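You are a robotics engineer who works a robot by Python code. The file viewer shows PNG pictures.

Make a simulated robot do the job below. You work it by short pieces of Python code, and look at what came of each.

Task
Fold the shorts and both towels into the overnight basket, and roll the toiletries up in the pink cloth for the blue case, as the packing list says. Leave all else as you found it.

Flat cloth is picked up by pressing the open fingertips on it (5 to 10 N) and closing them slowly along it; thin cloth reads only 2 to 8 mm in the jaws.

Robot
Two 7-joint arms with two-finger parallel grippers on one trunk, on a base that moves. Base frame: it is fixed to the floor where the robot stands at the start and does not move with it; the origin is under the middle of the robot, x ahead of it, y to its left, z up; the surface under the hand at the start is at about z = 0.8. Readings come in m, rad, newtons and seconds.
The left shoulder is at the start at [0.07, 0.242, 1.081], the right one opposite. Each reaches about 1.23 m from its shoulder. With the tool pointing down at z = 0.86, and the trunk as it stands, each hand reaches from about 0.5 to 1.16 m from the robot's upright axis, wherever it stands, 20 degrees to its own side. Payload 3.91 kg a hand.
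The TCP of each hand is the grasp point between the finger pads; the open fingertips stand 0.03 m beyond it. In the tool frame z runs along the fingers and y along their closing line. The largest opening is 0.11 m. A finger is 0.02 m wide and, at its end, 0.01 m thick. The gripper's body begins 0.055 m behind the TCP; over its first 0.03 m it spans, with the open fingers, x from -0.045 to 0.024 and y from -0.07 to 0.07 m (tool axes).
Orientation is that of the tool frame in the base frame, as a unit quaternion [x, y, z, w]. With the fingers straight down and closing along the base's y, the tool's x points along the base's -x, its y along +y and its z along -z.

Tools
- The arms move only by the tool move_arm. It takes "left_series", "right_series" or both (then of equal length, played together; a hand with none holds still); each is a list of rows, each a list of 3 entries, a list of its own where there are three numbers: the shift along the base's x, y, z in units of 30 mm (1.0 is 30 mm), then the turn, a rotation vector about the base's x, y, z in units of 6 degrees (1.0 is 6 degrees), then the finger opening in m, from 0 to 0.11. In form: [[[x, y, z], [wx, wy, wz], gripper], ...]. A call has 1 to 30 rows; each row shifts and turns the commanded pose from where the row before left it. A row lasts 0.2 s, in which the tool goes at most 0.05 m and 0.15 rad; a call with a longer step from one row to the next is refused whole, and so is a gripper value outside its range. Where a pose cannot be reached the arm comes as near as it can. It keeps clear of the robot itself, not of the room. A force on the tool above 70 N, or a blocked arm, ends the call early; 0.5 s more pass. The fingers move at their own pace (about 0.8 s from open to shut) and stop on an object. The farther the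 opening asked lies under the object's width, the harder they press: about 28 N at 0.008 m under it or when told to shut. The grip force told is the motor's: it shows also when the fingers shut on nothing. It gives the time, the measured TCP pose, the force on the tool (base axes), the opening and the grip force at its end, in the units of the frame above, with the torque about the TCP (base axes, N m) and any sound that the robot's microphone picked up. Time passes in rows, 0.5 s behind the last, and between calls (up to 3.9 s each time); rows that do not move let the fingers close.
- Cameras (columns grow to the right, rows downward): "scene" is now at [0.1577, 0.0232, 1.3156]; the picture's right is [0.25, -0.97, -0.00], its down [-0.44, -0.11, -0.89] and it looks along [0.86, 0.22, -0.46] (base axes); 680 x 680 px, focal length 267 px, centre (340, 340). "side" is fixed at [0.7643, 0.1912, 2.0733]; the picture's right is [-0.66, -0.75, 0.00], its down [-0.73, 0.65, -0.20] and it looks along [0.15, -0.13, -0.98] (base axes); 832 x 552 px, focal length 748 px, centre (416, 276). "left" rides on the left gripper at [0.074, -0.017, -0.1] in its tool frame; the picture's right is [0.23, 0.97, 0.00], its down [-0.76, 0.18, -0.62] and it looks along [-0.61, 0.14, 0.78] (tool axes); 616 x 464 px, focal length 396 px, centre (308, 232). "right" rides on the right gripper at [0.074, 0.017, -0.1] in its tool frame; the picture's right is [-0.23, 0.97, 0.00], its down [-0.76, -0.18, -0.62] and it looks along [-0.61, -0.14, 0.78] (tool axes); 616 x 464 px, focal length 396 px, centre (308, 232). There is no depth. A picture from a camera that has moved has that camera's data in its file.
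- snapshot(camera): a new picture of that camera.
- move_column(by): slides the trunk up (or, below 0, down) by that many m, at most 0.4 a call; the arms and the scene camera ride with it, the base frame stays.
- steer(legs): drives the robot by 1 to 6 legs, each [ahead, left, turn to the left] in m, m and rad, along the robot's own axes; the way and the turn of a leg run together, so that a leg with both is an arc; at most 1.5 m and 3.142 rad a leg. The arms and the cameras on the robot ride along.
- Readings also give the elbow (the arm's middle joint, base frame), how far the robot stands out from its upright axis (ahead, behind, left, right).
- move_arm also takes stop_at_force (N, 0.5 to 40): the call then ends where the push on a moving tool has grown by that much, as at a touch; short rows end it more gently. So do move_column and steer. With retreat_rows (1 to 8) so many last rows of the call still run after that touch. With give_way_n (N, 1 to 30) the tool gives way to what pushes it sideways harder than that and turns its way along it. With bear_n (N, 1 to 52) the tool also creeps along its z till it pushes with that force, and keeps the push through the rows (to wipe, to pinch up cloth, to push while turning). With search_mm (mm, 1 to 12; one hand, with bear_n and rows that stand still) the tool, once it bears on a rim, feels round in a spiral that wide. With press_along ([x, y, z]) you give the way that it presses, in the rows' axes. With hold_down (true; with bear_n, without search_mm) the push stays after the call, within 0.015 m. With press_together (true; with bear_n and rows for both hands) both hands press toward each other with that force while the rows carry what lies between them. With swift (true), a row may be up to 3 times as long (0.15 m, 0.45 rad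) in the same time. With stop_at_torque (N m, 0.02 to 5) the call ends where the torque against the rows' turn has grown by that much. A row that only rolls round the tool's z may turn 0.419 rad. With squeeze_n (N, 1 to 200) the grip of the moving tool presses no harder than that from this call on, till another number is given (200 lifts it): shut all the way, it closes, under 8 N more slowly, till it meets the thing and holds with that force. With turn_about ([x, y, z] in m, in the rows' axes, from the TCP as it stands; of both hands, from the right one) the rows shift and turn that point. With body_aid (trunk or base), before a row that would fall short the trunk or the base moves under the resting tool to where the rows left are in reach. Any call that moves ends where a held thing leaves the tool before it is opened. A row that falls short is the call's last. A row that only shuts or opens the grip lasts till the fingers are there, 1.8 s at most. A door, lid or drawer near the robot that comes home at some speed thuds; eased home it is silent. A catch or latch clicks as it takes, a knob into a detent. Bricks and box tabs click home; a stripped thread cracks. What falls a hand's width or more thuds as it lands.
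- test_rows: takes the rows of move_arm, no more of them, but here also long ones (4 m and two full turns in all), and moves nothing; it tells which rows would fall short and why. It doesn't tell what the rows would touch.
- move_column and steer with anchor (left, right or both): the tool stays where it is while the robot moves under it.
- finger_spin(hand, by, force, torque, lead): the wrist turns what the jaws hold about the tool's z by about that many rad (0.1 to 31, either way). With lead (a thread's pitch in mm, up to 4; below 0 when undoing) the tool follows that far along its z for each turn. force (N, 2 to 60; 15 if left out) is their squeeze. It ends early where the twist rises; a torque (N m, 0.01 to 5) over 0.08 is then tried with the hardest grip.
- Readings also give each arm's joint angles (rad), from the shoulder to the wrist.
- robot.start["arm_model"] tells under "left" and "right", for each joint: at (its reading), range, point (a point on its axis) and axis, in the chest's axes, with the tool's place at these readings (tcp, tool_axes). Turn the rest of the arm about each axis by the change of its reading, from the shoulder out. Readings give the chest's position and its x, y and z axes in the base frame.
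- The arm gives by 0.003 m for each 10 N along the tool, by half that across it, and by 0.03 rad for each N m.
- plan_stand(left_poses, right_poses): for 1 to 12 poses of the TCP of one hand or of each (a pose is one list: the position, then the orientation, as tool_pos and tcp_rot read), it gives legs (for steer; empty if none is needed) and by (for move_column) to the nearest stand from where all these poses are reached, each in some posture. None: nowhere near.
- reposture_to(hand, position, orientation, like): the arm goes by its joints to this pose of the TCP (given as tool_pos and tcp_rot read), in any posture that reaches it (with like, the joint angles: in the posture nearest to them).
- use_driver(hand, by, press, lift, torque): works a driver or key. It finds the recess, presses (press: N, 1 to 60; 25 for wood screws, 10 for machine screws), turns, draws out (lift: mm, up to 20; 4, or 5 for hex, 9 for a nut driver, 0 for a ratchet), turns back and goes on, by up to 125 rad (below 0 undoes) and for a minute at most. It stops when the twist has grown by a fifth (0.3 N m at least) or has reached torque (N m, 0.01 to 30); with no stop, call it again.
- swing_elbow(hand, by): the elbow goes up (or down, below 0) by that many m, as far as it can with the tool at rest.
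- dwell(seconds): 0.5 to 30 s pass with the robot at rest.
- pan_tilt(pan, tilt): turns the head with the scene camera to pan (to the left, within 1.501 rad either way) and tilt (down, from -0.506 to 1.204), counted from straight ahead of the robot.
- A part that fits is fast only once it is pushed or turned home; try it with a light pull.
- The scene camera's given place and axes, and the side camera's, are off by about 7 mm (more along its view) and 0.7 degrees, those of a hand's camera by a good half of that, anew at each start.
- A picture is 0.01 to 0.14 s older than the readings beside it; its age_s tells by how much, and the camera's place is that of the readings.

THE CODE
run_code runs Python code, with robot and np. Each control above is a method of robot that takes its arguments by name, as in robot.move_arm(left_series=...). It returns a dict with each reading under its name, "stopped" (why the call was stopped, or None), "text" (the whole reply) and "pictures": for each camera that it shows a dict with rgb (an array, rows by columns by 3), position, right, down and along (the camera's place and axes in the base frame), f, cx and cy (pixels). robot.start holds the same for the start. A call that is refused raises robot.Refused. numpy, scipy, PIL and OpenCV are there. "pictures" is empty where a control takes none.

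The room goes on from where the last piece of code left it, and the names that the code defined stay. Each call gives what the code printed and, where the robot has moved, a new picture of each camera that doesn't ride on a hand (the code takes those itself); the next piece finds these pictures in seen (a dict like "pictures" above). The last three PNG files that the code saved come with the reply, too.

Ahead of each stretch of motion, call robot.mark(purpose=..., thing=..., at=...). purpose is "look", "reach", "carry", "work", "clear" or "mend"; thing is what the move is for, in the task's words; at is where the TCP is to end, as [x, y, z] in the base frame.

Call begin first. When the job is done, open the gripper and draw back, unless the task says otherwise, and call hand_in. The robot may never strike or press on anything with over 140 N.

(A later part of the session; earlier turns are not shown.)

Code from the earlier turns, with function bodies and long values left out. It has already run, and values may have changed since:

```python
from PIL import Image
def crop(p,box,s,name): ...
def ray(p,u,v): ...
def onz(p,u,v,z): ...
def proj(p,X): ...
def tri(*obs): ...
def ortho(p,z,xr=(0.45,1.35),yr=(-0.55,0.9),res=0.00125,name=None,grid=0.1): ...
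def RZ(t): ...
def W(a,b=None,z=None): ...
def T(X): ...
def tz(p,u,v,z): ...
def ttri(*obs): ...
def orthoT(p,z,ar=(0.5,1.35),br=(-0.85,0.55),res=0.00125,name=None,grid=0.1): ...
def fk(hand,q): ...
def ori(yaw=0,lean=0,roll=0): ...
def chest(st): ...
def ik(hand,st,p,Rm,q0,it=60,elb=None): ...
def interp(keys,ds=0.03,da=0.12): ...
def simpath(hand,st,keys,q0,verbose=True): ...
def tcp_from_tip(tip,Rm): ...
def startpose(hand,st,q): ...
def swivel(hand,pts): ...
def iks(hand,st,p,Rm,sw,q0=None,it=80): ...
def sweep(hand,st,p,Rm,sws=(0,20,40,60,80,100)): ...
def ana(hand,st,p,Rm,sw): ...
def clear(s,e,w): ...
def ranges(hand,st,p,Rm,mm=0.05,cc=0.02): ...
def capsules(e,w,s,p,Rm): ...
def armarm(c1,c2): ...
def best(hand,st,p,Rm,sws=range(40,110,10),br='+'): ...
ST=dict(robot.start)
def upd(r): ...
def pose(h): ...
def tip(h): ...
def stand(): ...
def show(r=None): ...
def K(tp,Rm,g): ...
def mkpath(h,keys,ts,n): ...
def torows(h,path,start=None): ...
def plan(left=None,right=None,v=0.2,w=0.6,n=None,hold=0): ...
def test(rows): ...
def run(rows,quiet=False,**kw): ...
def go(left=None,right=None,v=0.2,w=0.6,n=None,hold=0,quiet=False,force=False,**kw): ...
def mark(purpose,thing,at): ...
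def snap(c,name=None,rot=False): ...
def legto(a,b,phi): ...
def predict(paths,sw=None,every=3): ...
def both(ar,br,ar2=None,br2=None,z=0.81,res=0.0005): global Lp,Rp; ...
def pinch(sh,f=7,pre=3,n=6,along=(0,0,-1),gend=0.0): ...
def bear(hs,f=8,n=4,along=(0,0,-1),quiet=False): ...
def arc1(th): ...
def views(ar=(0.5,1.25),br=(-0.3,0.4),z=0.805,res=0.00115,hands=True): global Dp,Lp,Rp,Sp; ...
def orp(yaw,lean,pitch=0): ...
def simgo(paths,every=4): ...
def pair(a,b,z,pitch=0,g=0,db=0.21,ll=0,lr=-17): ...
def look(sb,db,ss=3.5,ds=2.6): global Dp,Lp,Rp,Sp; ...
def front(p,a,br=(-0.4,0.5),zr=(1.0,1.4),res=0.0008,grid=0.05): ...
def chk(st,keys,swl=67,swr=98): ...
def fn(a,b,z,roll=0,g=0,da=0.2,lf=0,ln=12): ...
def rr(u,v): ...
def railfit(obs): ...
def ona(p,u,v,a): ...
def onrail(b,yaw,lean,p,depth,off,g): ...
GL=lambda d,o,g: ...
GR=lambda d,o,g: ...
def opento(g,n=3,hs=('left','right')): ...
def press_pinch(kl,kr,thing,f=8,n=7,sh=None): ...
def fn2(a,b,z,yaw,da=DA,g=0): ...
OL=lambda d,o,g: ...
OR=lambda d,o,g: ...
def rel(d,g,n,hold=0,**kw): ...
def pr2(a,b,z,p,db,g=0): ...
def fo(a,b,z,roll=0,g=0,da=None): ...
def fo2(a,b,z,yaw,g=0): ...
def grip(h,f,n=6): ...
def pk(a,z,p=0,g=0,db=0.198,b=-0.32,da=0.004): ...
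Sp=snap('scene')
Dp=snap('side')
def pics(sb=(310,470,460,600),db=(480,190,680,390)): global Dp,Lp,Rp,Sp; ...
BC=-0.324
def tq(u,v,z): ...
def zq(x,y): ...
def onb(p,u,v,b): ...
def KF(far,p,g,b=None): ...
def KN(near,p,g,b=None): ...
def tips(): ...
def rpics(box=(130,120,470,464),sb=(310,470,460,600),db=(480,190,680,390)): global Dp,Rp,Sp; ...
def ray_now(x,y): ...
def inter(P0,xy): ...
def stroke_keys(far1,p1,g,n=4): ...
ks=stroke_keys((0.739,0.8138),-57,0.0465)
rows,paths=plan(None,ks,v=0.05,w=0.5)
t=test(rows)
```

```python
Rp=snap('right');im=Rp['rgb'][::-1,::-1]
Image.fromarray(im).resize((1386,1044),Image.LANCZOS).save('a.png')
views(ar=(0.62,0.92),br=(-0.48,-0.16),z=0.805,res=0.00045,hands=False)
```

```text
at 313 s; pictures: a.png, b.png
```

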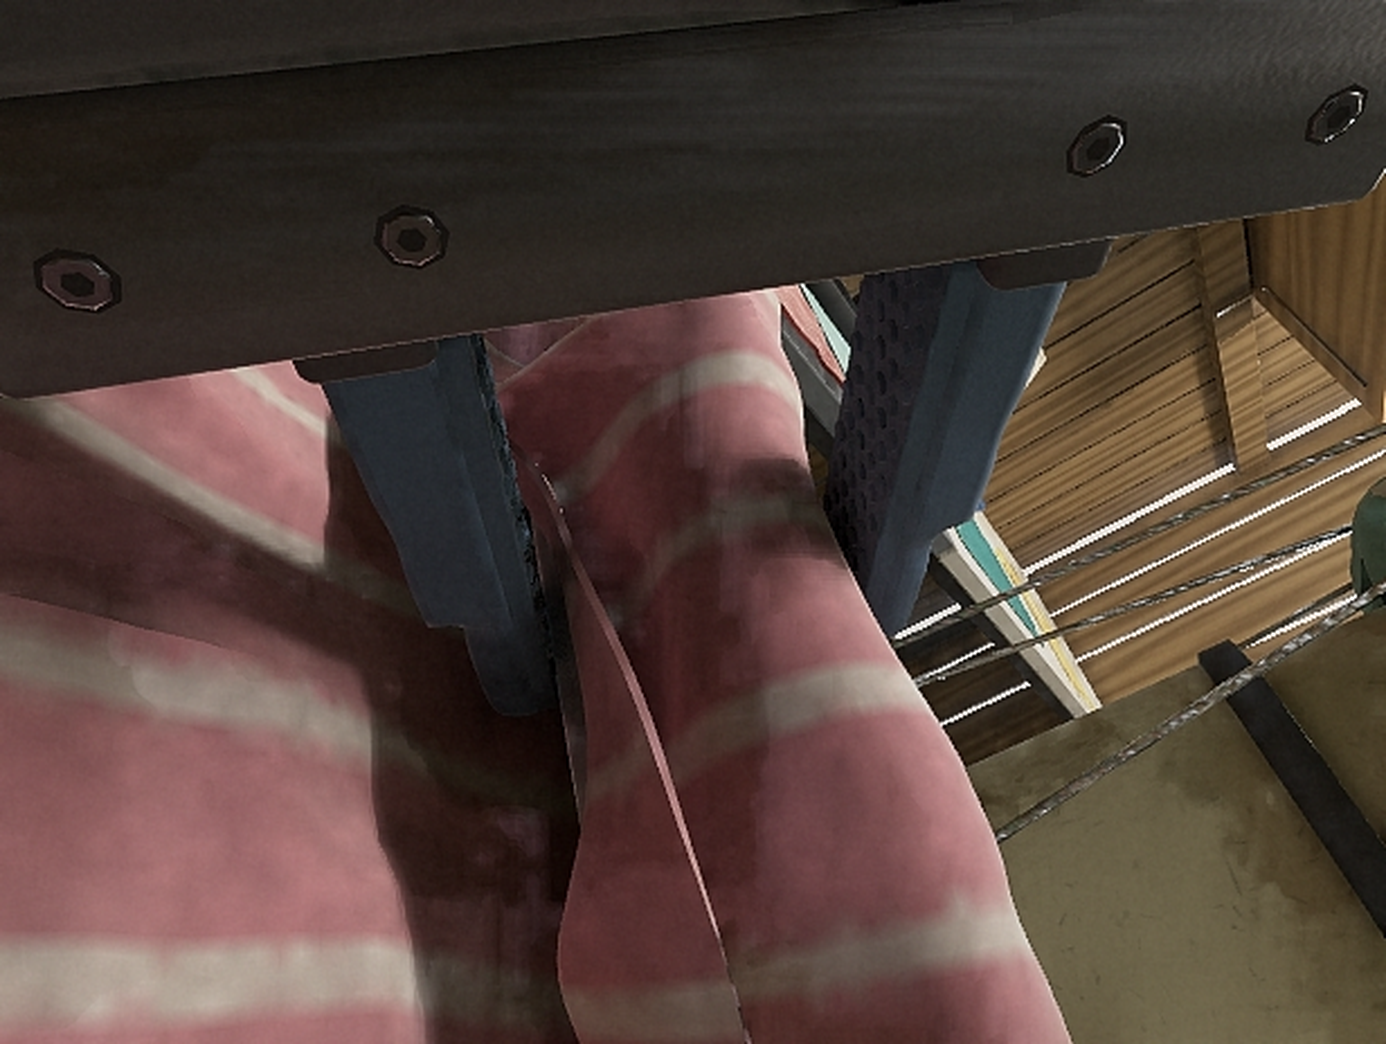

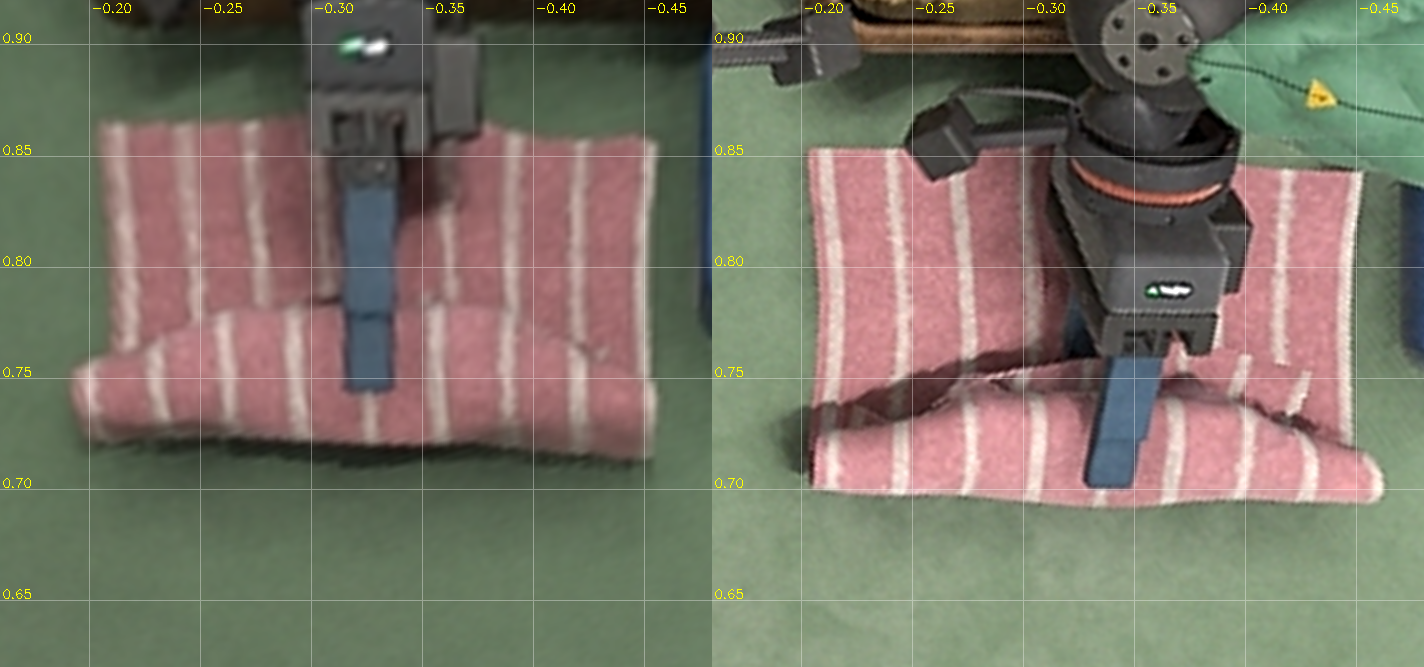

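```python
def back_keys(far1,p1,g,n=4):
    p,Rm=pose('right');y=Rm[:,1];far0=(tip('right')+g/2*y)[[0,2]];p0=np.degrees(np.arctan2(y[2],y[0]))
    ks=[]
    for s in np.linspace(0,1,n+1)[1:]:
        f=far0+(np.array(far1)-far0)*np.array([s,s*s]);k=KF(f,p0+(p1-p0)*s,g);ks.append((k[0],k[1],0.0))
    return ks
ks=back_keys((0.732,0.8118),2,0.0474)
mark('mend','pink cloth',[0.707,BC,0.841])
r=go(None,ks,v=0.05,w=0.5,stop_at_force=6,quiet=True);tips()
rpics()
```

```text
near [ 0.6847 -0.3242  0.8108] far [ 0.7317 -0.3243  0.8122] pitch 1.8 g 0.047 gf 4.7 F [0.  0.1 0.8]
at 316 s; pictures: scene, side, a.png, b.png
```

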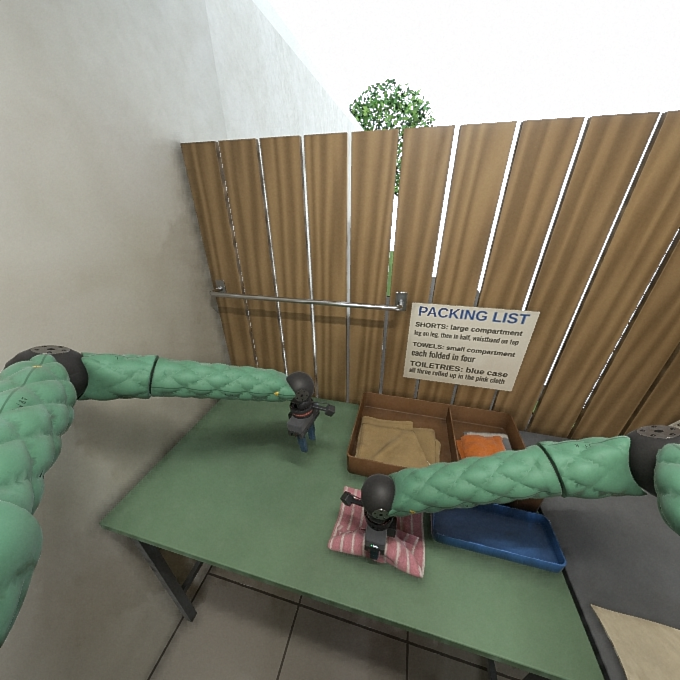

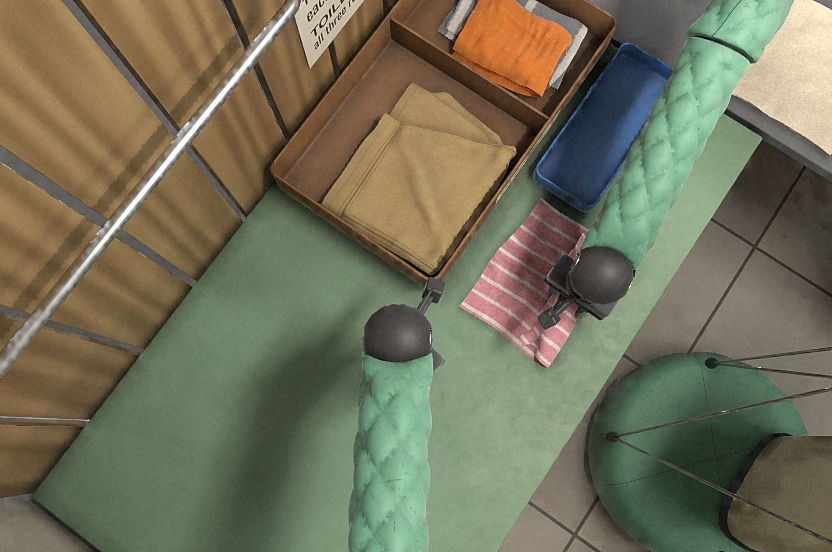

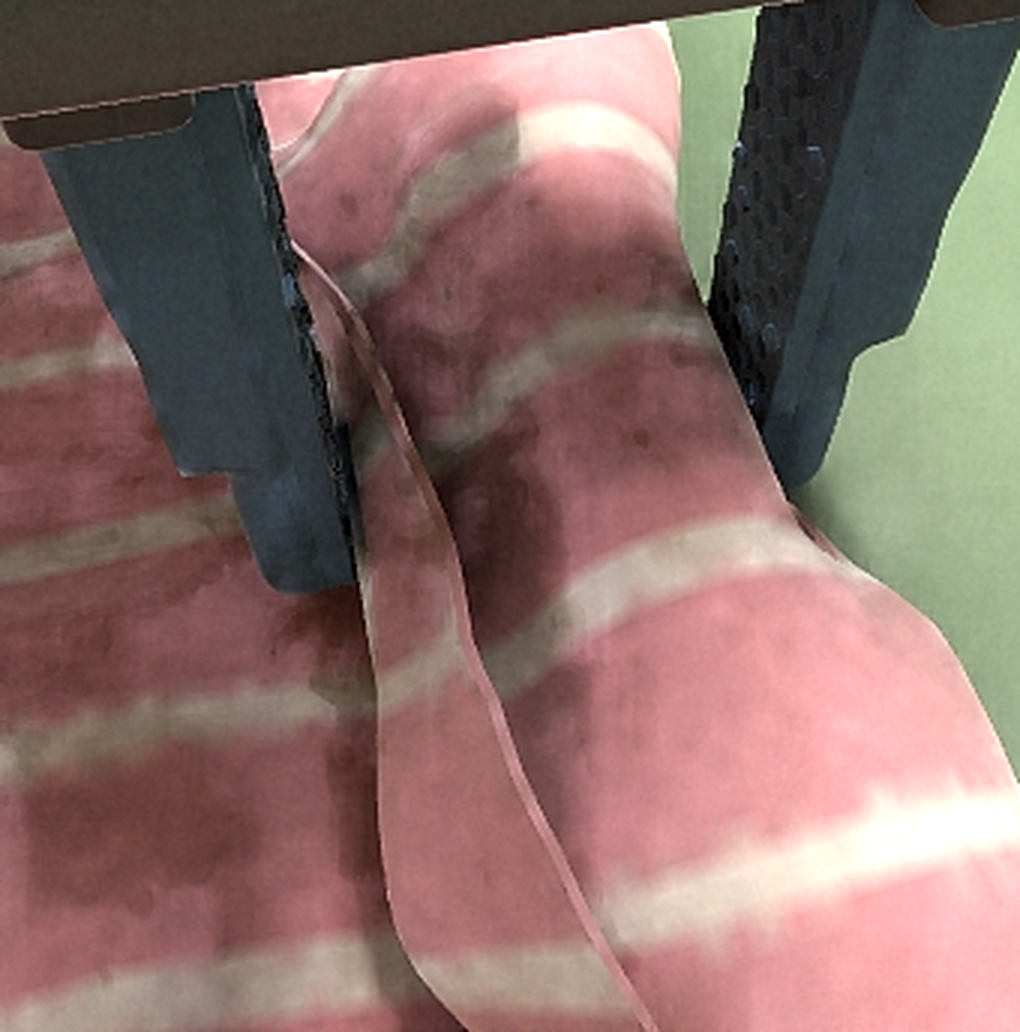

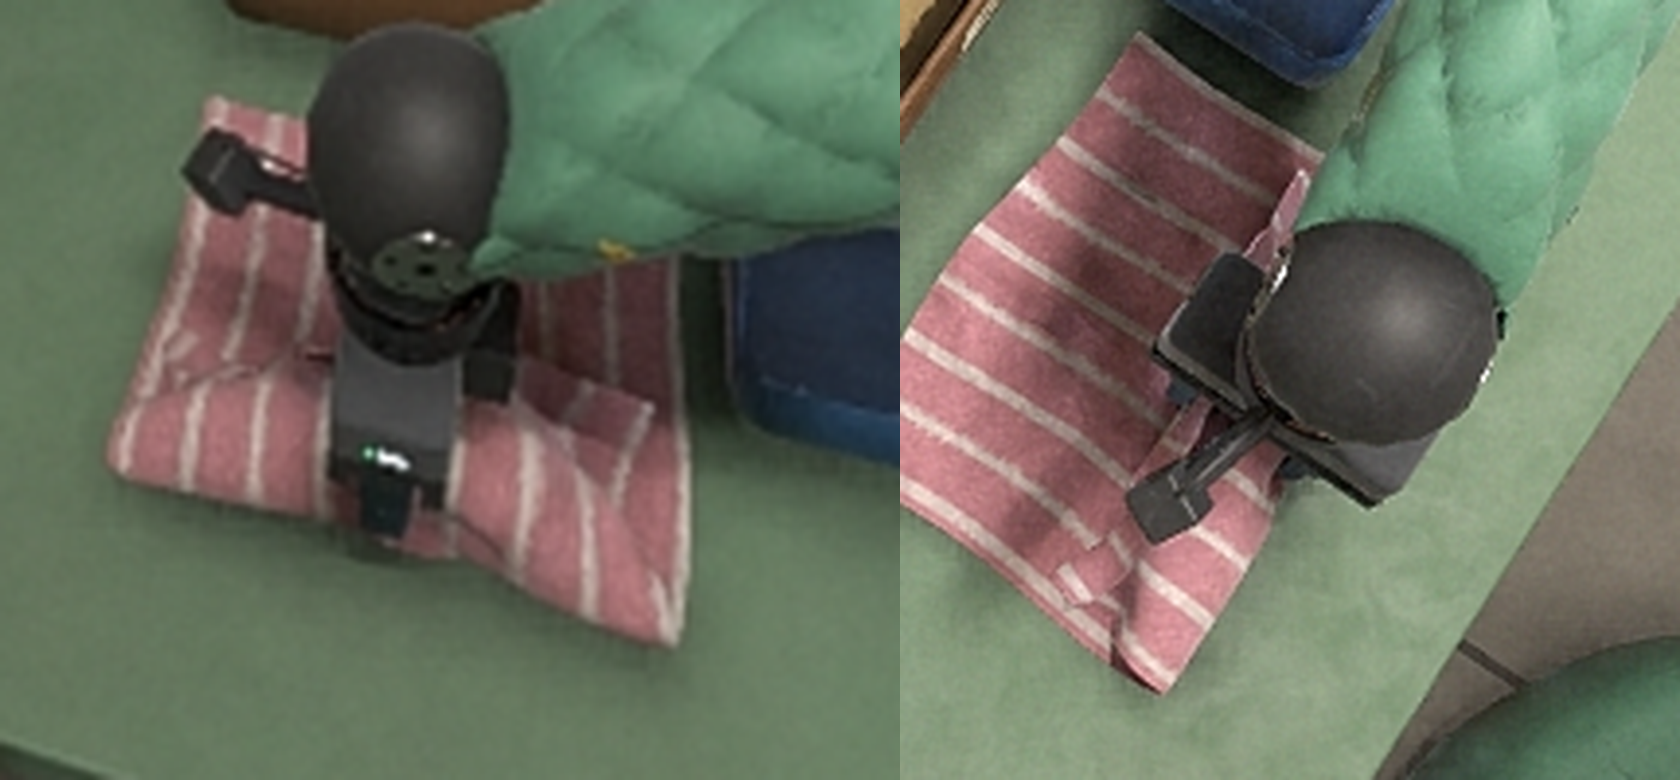

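```python
def KC(far,p=2,g=0.047):
    k=KF(far,p,g);return (k[0],k[1],0.0)
mark('mend','pink cloth',[0.677,BC,0.841])
r=go(None,[KC((0.728,0.8165)),KC((0.708,0.8165)),KC((0.701,0.8118))],v=0.03,stop_at_force=6,quiet=True);tips()
rpics()
views(ar=(0.58,0.88),br=(-0.48,-0.16),z=0.804,res=0.00045,hands=False)
```

```text
near [ 0.6539 -0.3242  0.8103] far [ 0.7008 -0.3243  0.8117] pitch 1.8 g 0.047 gf 4.4 F [1.6 0.4 2.5]
at 318 s; pictures: scene, side, a.png, b.png
```

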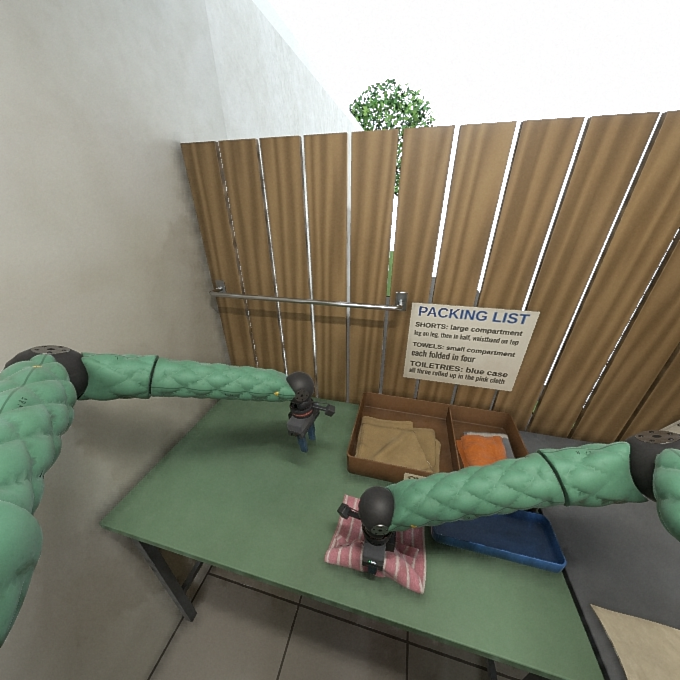

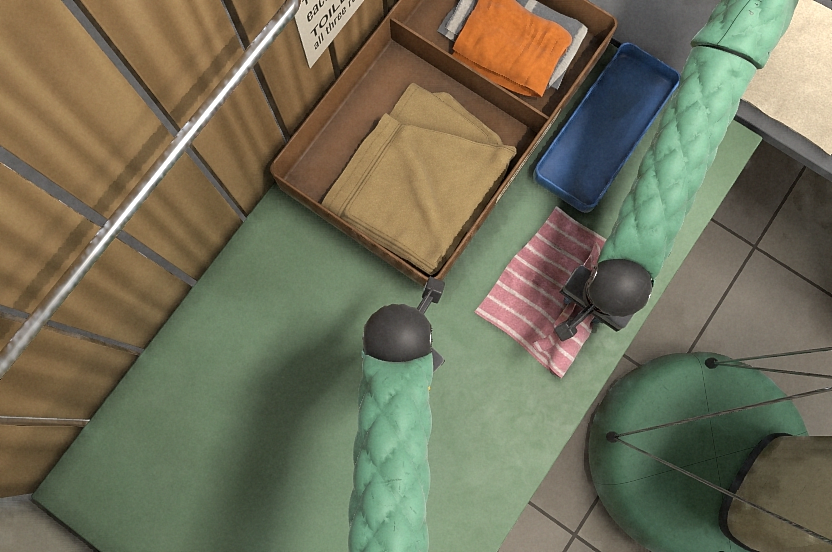

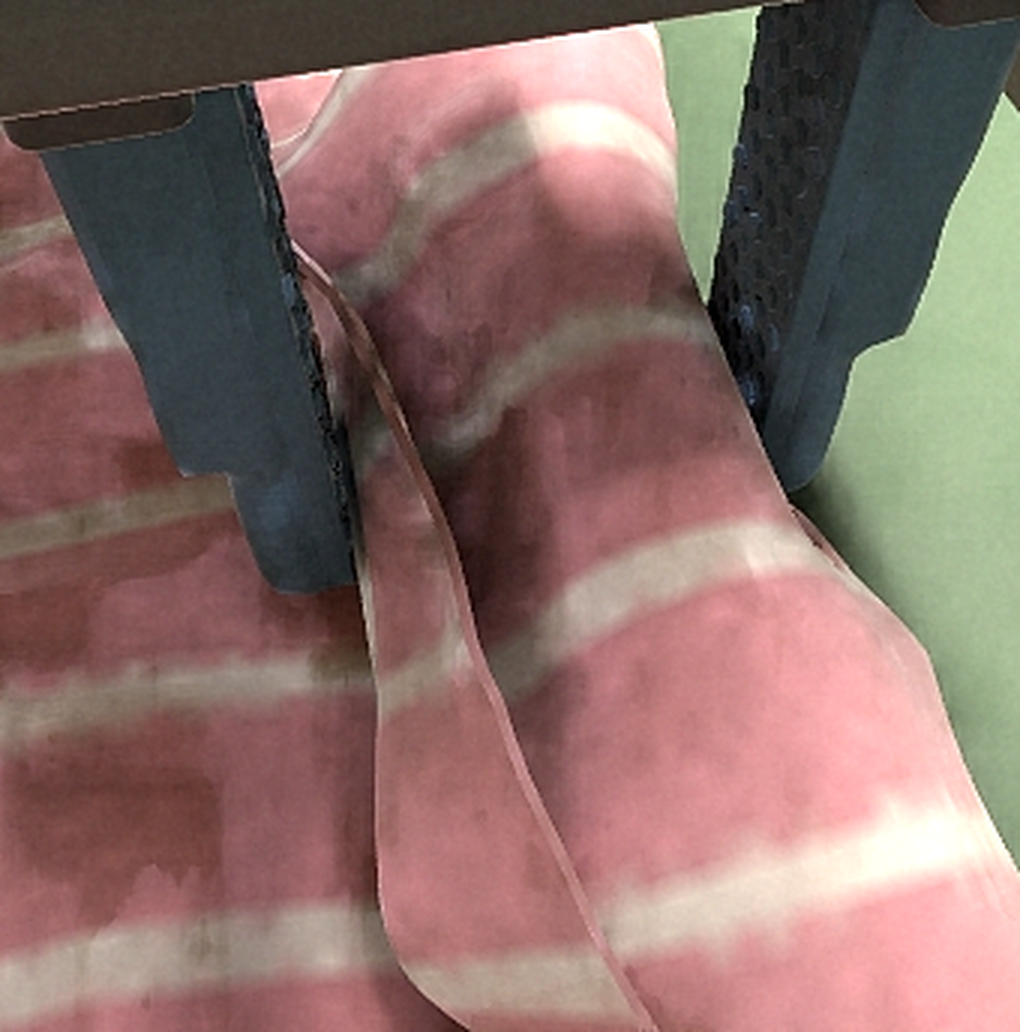

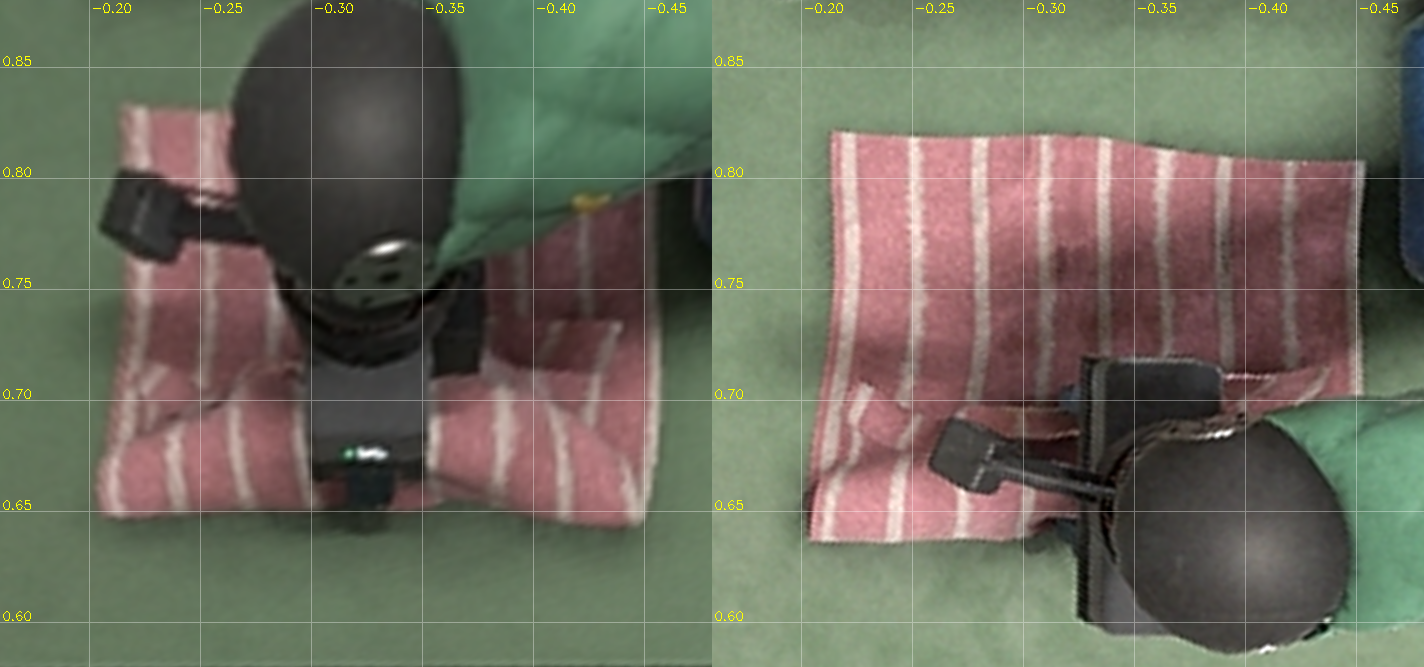

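```python
RA=orp(90,-15,-22)
kl=[K([0.84,-0.20,0.90],orp(87,-10,-12),0.01),K([0.80,-0.29,0.85],RA,0.0),K([0.79,-0.315,0.8085],RA,0.0)]
rows,paths=plan(kl,None,v=0.13,w=0.5);print(len(rows['left']),test(rows));predict(paths,every=2)
```

```text
11 every row is in reach
 0 | l m0.65 e[0.59 0.29 1.33] c0.09 | r m0.51 e[ 0.73 -0.78  1.23] c0.16 aa 0.16
 2 | l m0.68 e[0.62 0.26 1.32] c0.12 | r m0.51 e[ 0.73 -0.78  1.23] c0.16 aa 0.14
 4 | l m0.69 e[0.64 0.23 1.3 ] c0.15 | r m0.51 e[ 0.73 -0.78  1.23] c0.16 aa 0.12
 6 | l m0.67 e[0.67 0.2  1.28] c0.19 | r m0.51 e[ 0.73 -0.78  1.23] c0.16 aa 0.07
 8 | l m0.65 e[0.68 0.17 1.26] c0.16 | r m0.51 e[ 0.73 -0.78  1.23] c0.16 aa 0.05
10 | l m0.64 e[0.69 0.15 1.24] c0.13 | r m0.51 e[ 0.73 -0.78  1.23] c0.16 aa 0.04
10 | l m0.64 e[0.69 0.15 1.24] c0.13 | r m0.51 e[ 0.73 -0.78  1.23] c0.16 aa 0.04
at 318 s; pictures: scene, side
```

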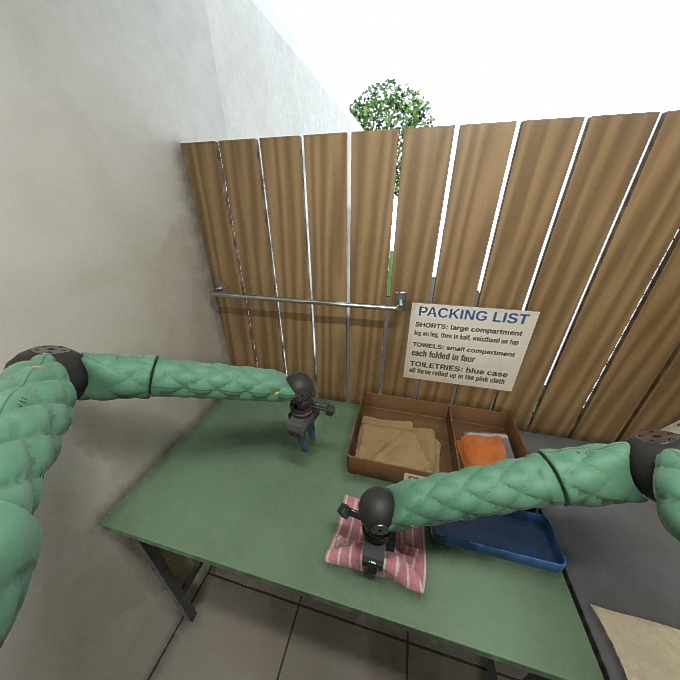

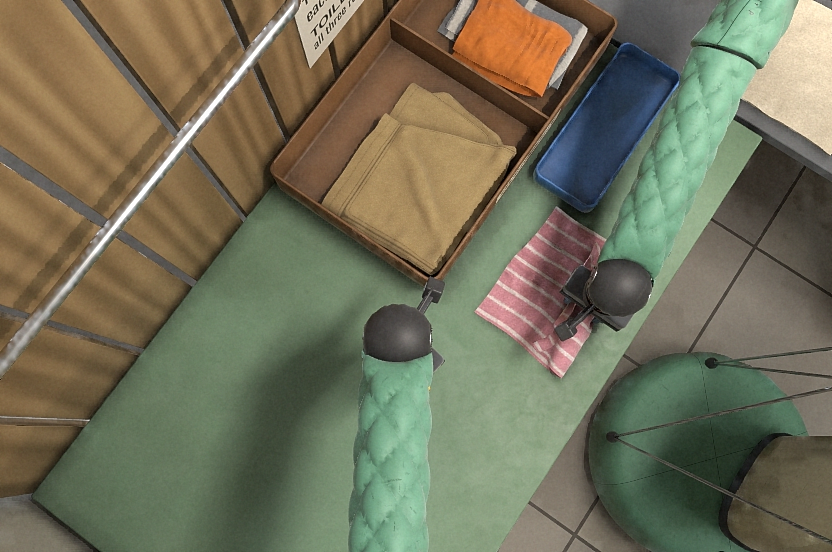

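```python
RA=orp(90,-12,-18)
kl=[K([0.84,-0.20,0.90],orp(87,-9,-10),0.01),K([0.798,-0.295,0.85],RA,0.0),K([0.787,-0.322,0.8075],RA,0.0)]
kr=[KC((0.7008,0.8125)),KC((0.7008,0.8135)),KC((0.7008,0.8145))]
mark('mend','pink cloth',[0.796,-0.316,0.836])
r=go(kl,kr,v=0.13,w=0.5,quiet=True)
bear(['left'],f=5,n=3,quiet=True);print(tip('left').round(4),T(ST['left_wrist_force']).round(1))
if T(ST['left_wrist_force'])[2]<3: bear(['left'],f=5,n=2,quiet=True);print(tip('left').round(4),T(ST['left_wrist_force']).round(1))
r=rel({'left':[0.019,0.005,0]},0.0,6,bear_n=5,press_along=[0,0,-1]);tips()
rpics()
views(ar=(0.58,0.88),br=(-0.48,-0.16),z=0.804,res=0.00045,hands=False)
```

```text
[ 0.787  -0.3228  0.8055] [-2.  -1.7  5.1]
stopped: None t 323.3 ["left joints allow a turn about the tool's z of: [2.443, -3.491]"]
l tip [ 0.8045 -0.3176  0.8054] z [-0.3  -0.21 -0.93] x [ 0.07 -0.98  0.2 ] w 0.0 gf 21.9 F [-5.4 -1.8  6.5] 
   elb [0.68 0.15 1.22] sw 84 q [ 1.24  0.57 -1.84  1.7  -1.53  1.1  -0.47]
r tip [ 0.6778 -0.3248  0.8133] z [ 0.04 -0.   -1.  ] x [ 0.  1. -0.] w 0.0474 gf 5.6 F [2.1 0.5 0.4] 
   elb [ 0.72 -0.78  1.24] sw 82 q [ 1.31  0.4  -2.03  2.03 -2.12  1.21  0.23]
stand (np.float64(0.161), np.float64(-0.358), np.float64(0.1), 0.302)
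near [ 0.6541 -0.3247  0.8124] far [ 0.7015 -0.3248  0.8143] pitch 2.3 g 0.0474 gf 5.6 F [2.1 0.5 0.4]
at 323 s; pictures: scene, side, a.png, b.png
```

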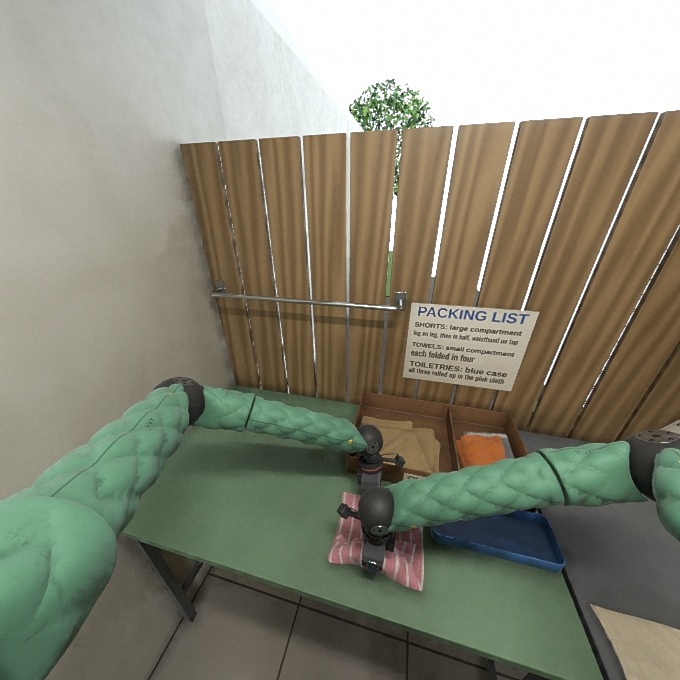

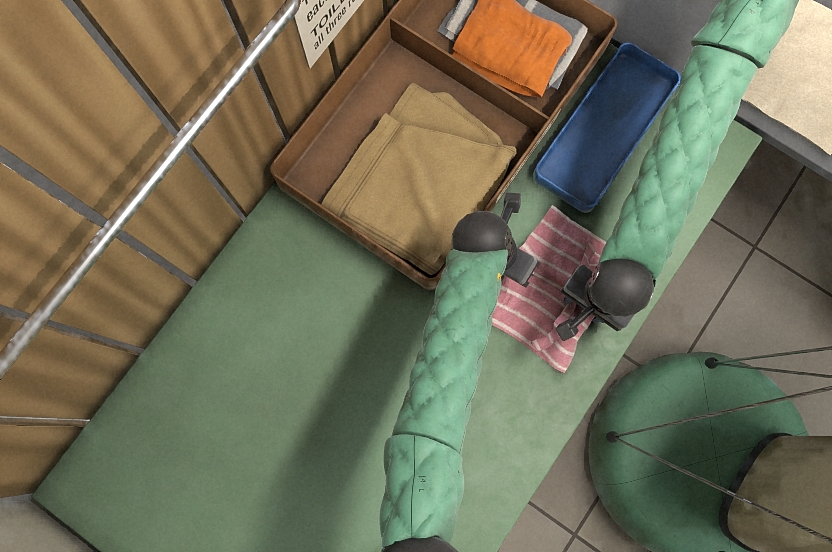

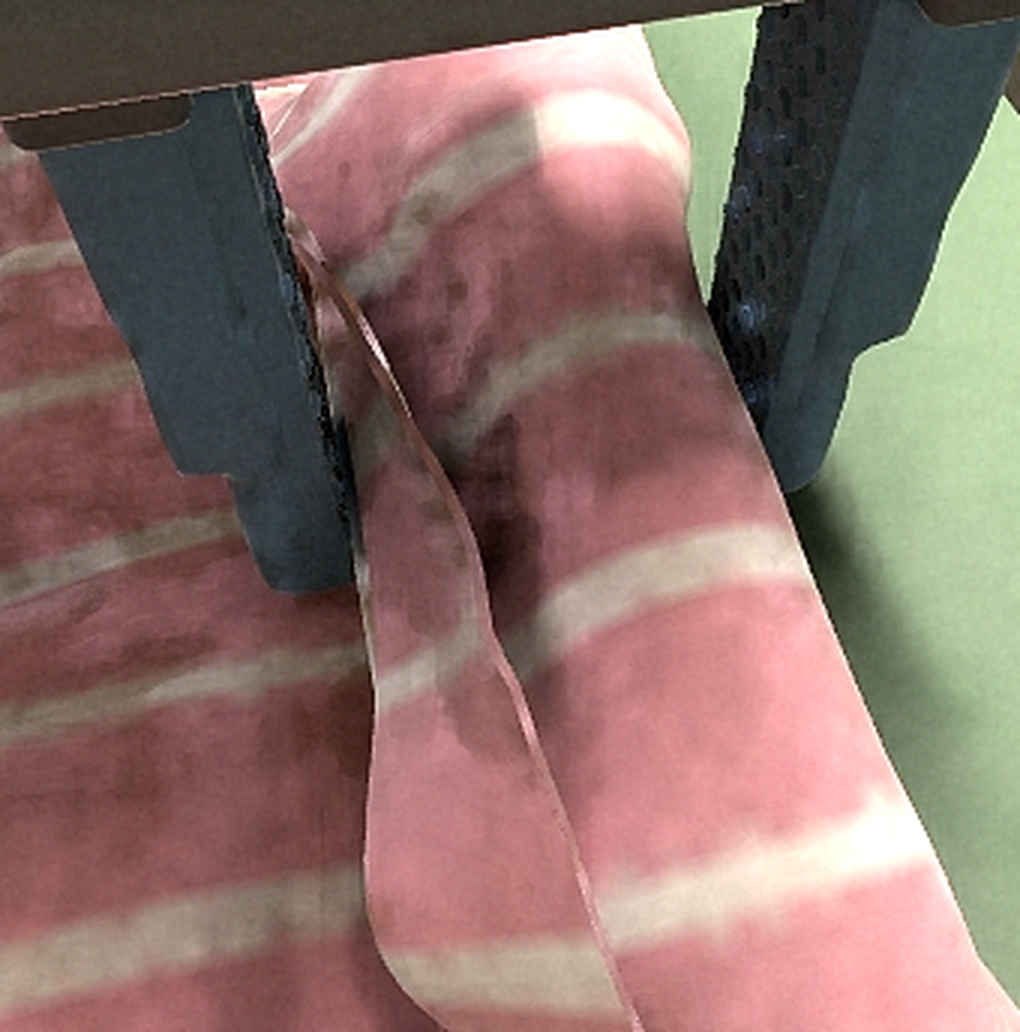

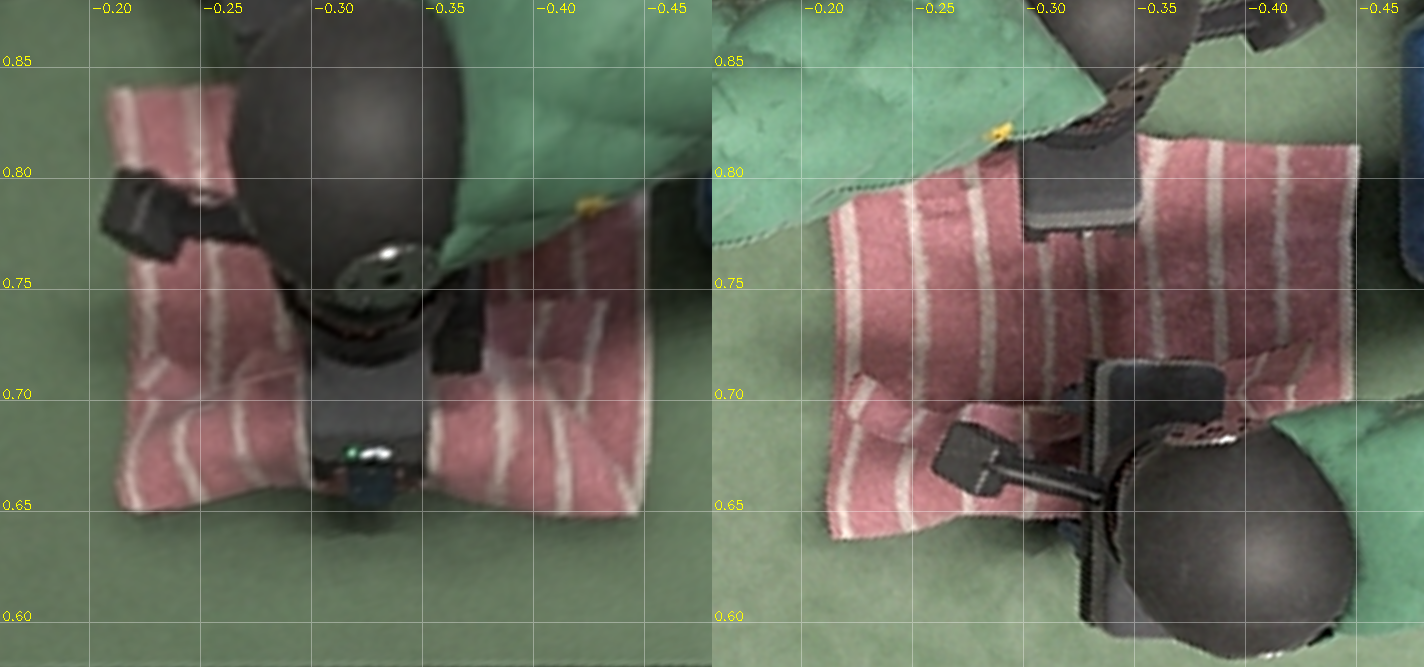

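```python
mark('clear','pink cloth',[0.81,-0.17,0.9])
run({'left':[[(W(np.array([-0.002,0,0.005]))/0.03).round(4).tolist(),[0,0,0],0.0]]*2,'right':[[[0,0,-0.04],[0,0,0],0.0]]*2},quiet=True)
kl=[K([0.802,-0.30,0.835],RA,0.02),K([0.81,-0.22,0.86],orp(90,-8,-8),0.038),K([0.815,-0.16,0.865],orp(90,-6,0),0.038)]
kr=[KN((0.65,0.811),2,0.072),KN((0.649,0.828),4,0.072),KN((0.649,0.845),6,0.072)]
rows,paths=plan(kl,kr,n=9);
for x in rows['right']:x[2]=0.072
print(test(rows));predict(paths,every=4)
run({'right':[[(W(np.array([0.004,0,0]))/0.03).round(4).tolist(),[0,0,0],0.072]]*2},quiet=True,squeeze_n=200)
r=go(kl,kr[1:]+[KN((0.649,0.848),6,0.072)],n=9,quiet=True);tips()
rpics()
```

```text
every row is in reach
 0 | l m0.73 e[0.68 0.16 1.23] c0.16 | r m0.52 e[ 0.73 -0.78  1.23] c0.16 aa 0.04
 4 | l m0.67 e[0.64 0.22 1.25] c0.17 | r m0.49 e[ 0.73 -0.78  1.24] c0.17 aa 0.06
 8 | l m0.58 e[0.59 0.28 1.26] c0.11 | r m0.45 e[ 0.73 -0.78  1.26] c0.19 aa 0.09
 8 | l m0.58 e[0.59 0.28 1.26] c0.11 | r m0.45 e[ 0.73 -0.78  1.26] c0.19 aa 0.09
near [ 0.6492 -0.324   0.8478] far [ 0.721  -0.3238  0.8551] pitch 5.8 g 0.0722 gf 0.1 F [ 0.3 -0.1  0.1]
at 328 s; pictures: scene, side, a.png, b.png
```

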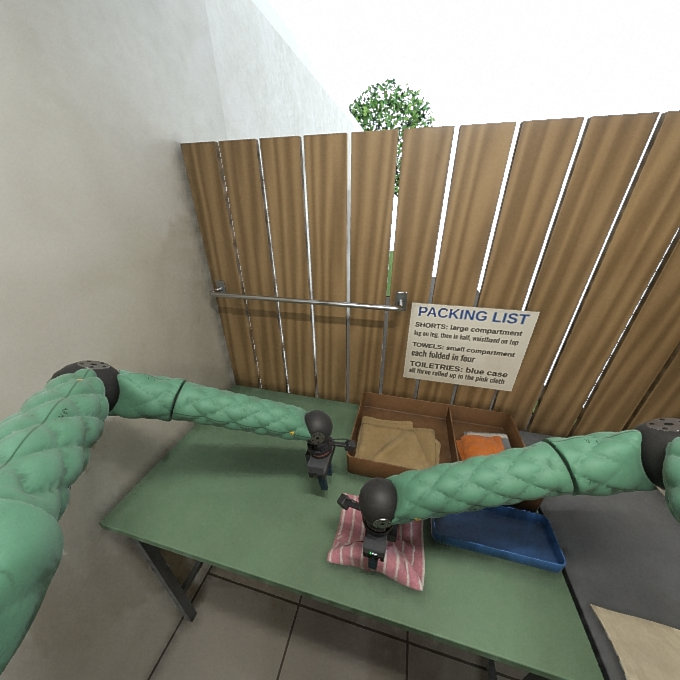

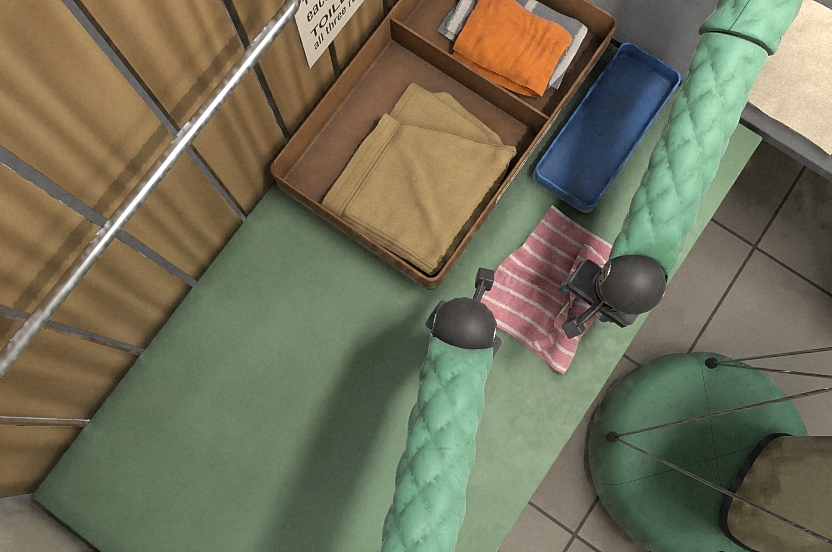

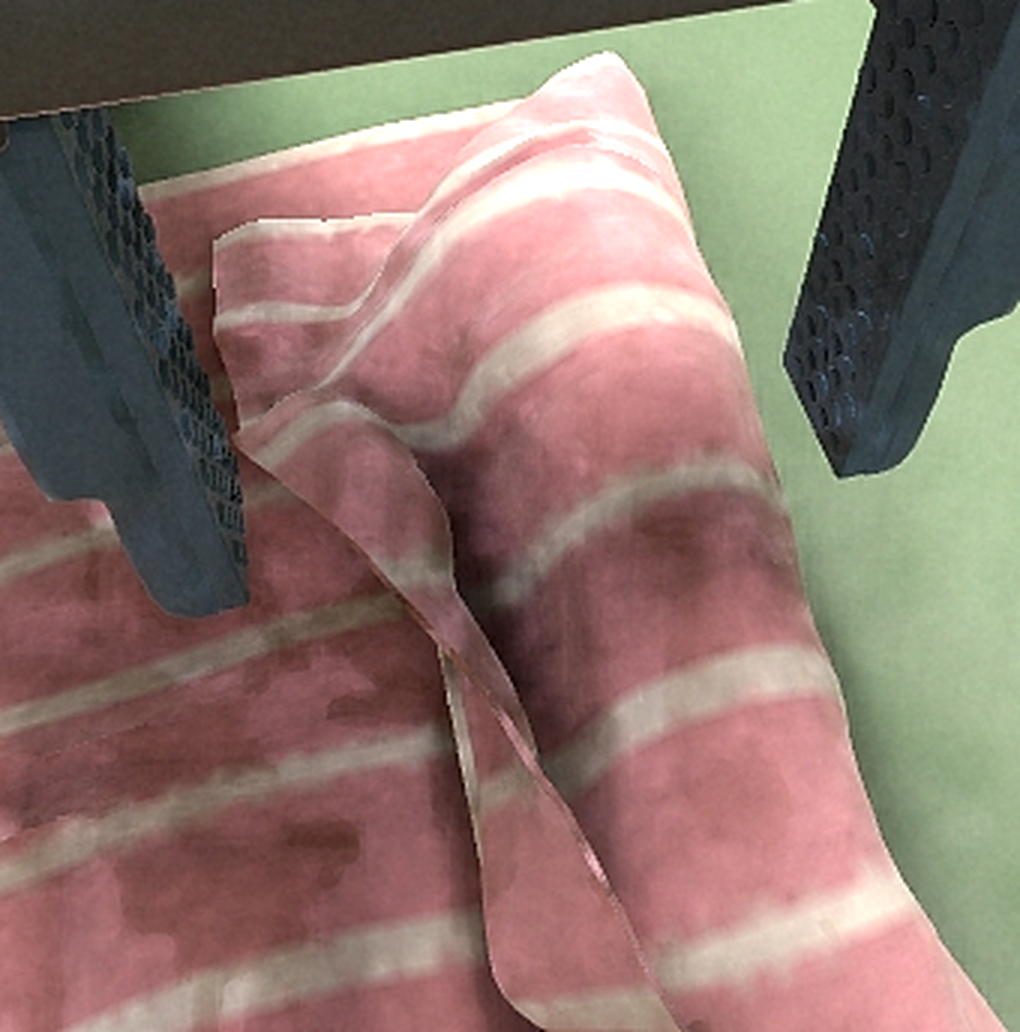

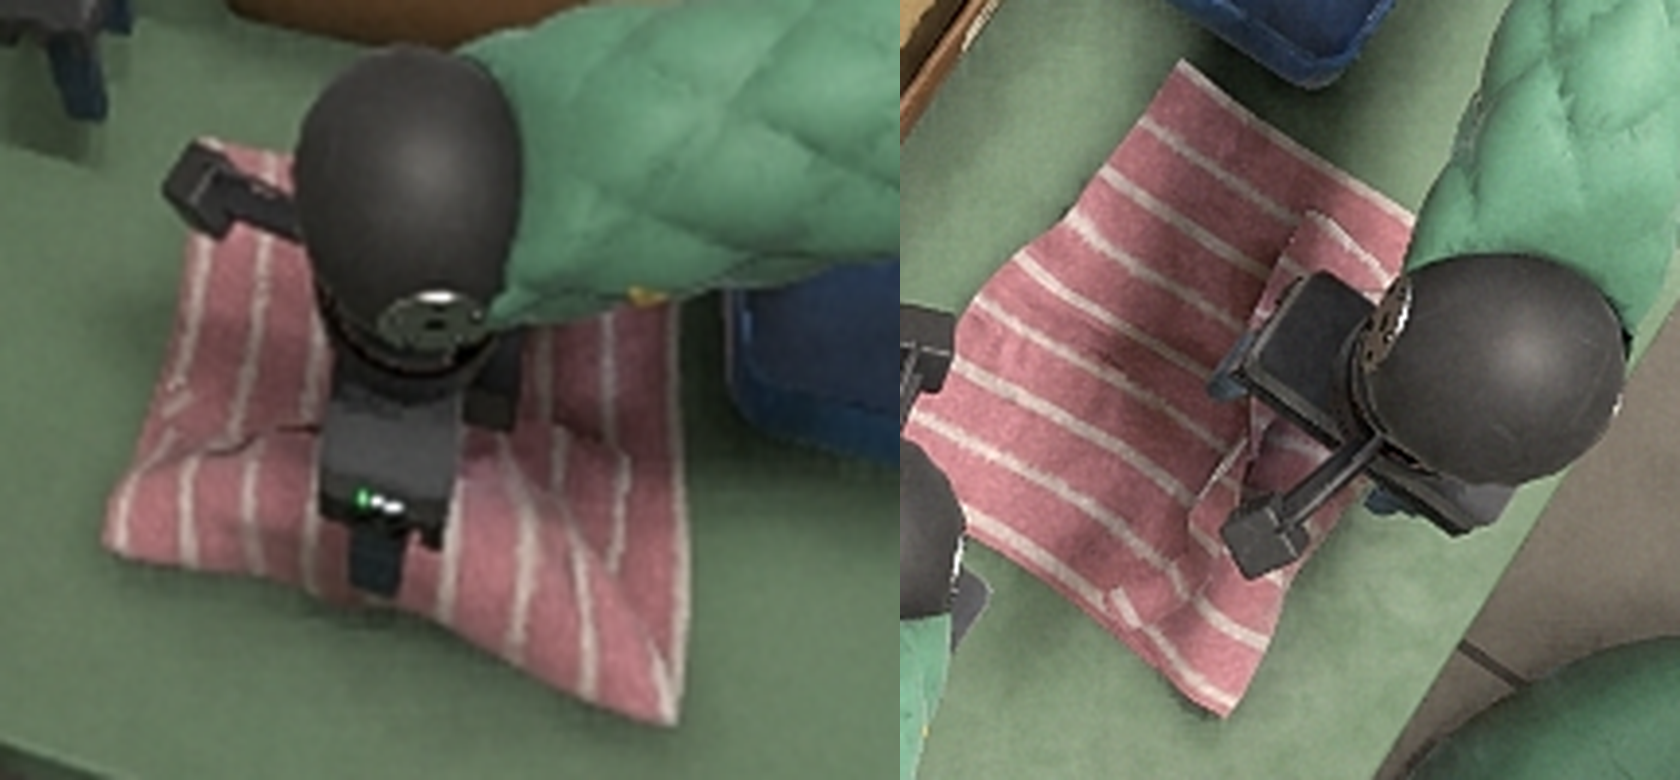

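```python
for nm,xy,z in[('twist',(447,645),0.838),('hem edge b-0.30',(548,775),0.838),('hem edge b-0.275',(655,985),0.836),('crest -0.30',(478,810),0.827),('crest left',(500,995),0.827),('edge right',(300,495),0.822),('crest mid',(455,570),0.827)]:
    print(nm,tq(130+xy[0]/3,120+xy[1]/3,z))
Image.fromarray(np.hstack([orthoT(Sp,0.815,(0.61,0.76),(-0.36,-0.18),0.00025,grid=0.02),orthoT(Dp,0.815,(0.61,0.76),(-0.36,-0.18),0.00025,grid=0.02)])).save('b.png')
```

```text
twist [ 0.6998 -0.315   0.838 ]
hem edge b-0.30 [ 0.6909 -0.2956  0.838 ]
hem edge b-0.275 [ 0.6847 -0.2712  0.836 ]
crest -0.30 [ 0.7008 -0.2969  0.827 ]
crest left [ 0.7024 -0.2758  0.827 ]
edge right [ 0.7193 -0.3527  0.822 ]
crest mid [ 0.6974 -0.3307  0.827 ]
at 328 s; pictures: b.png
```

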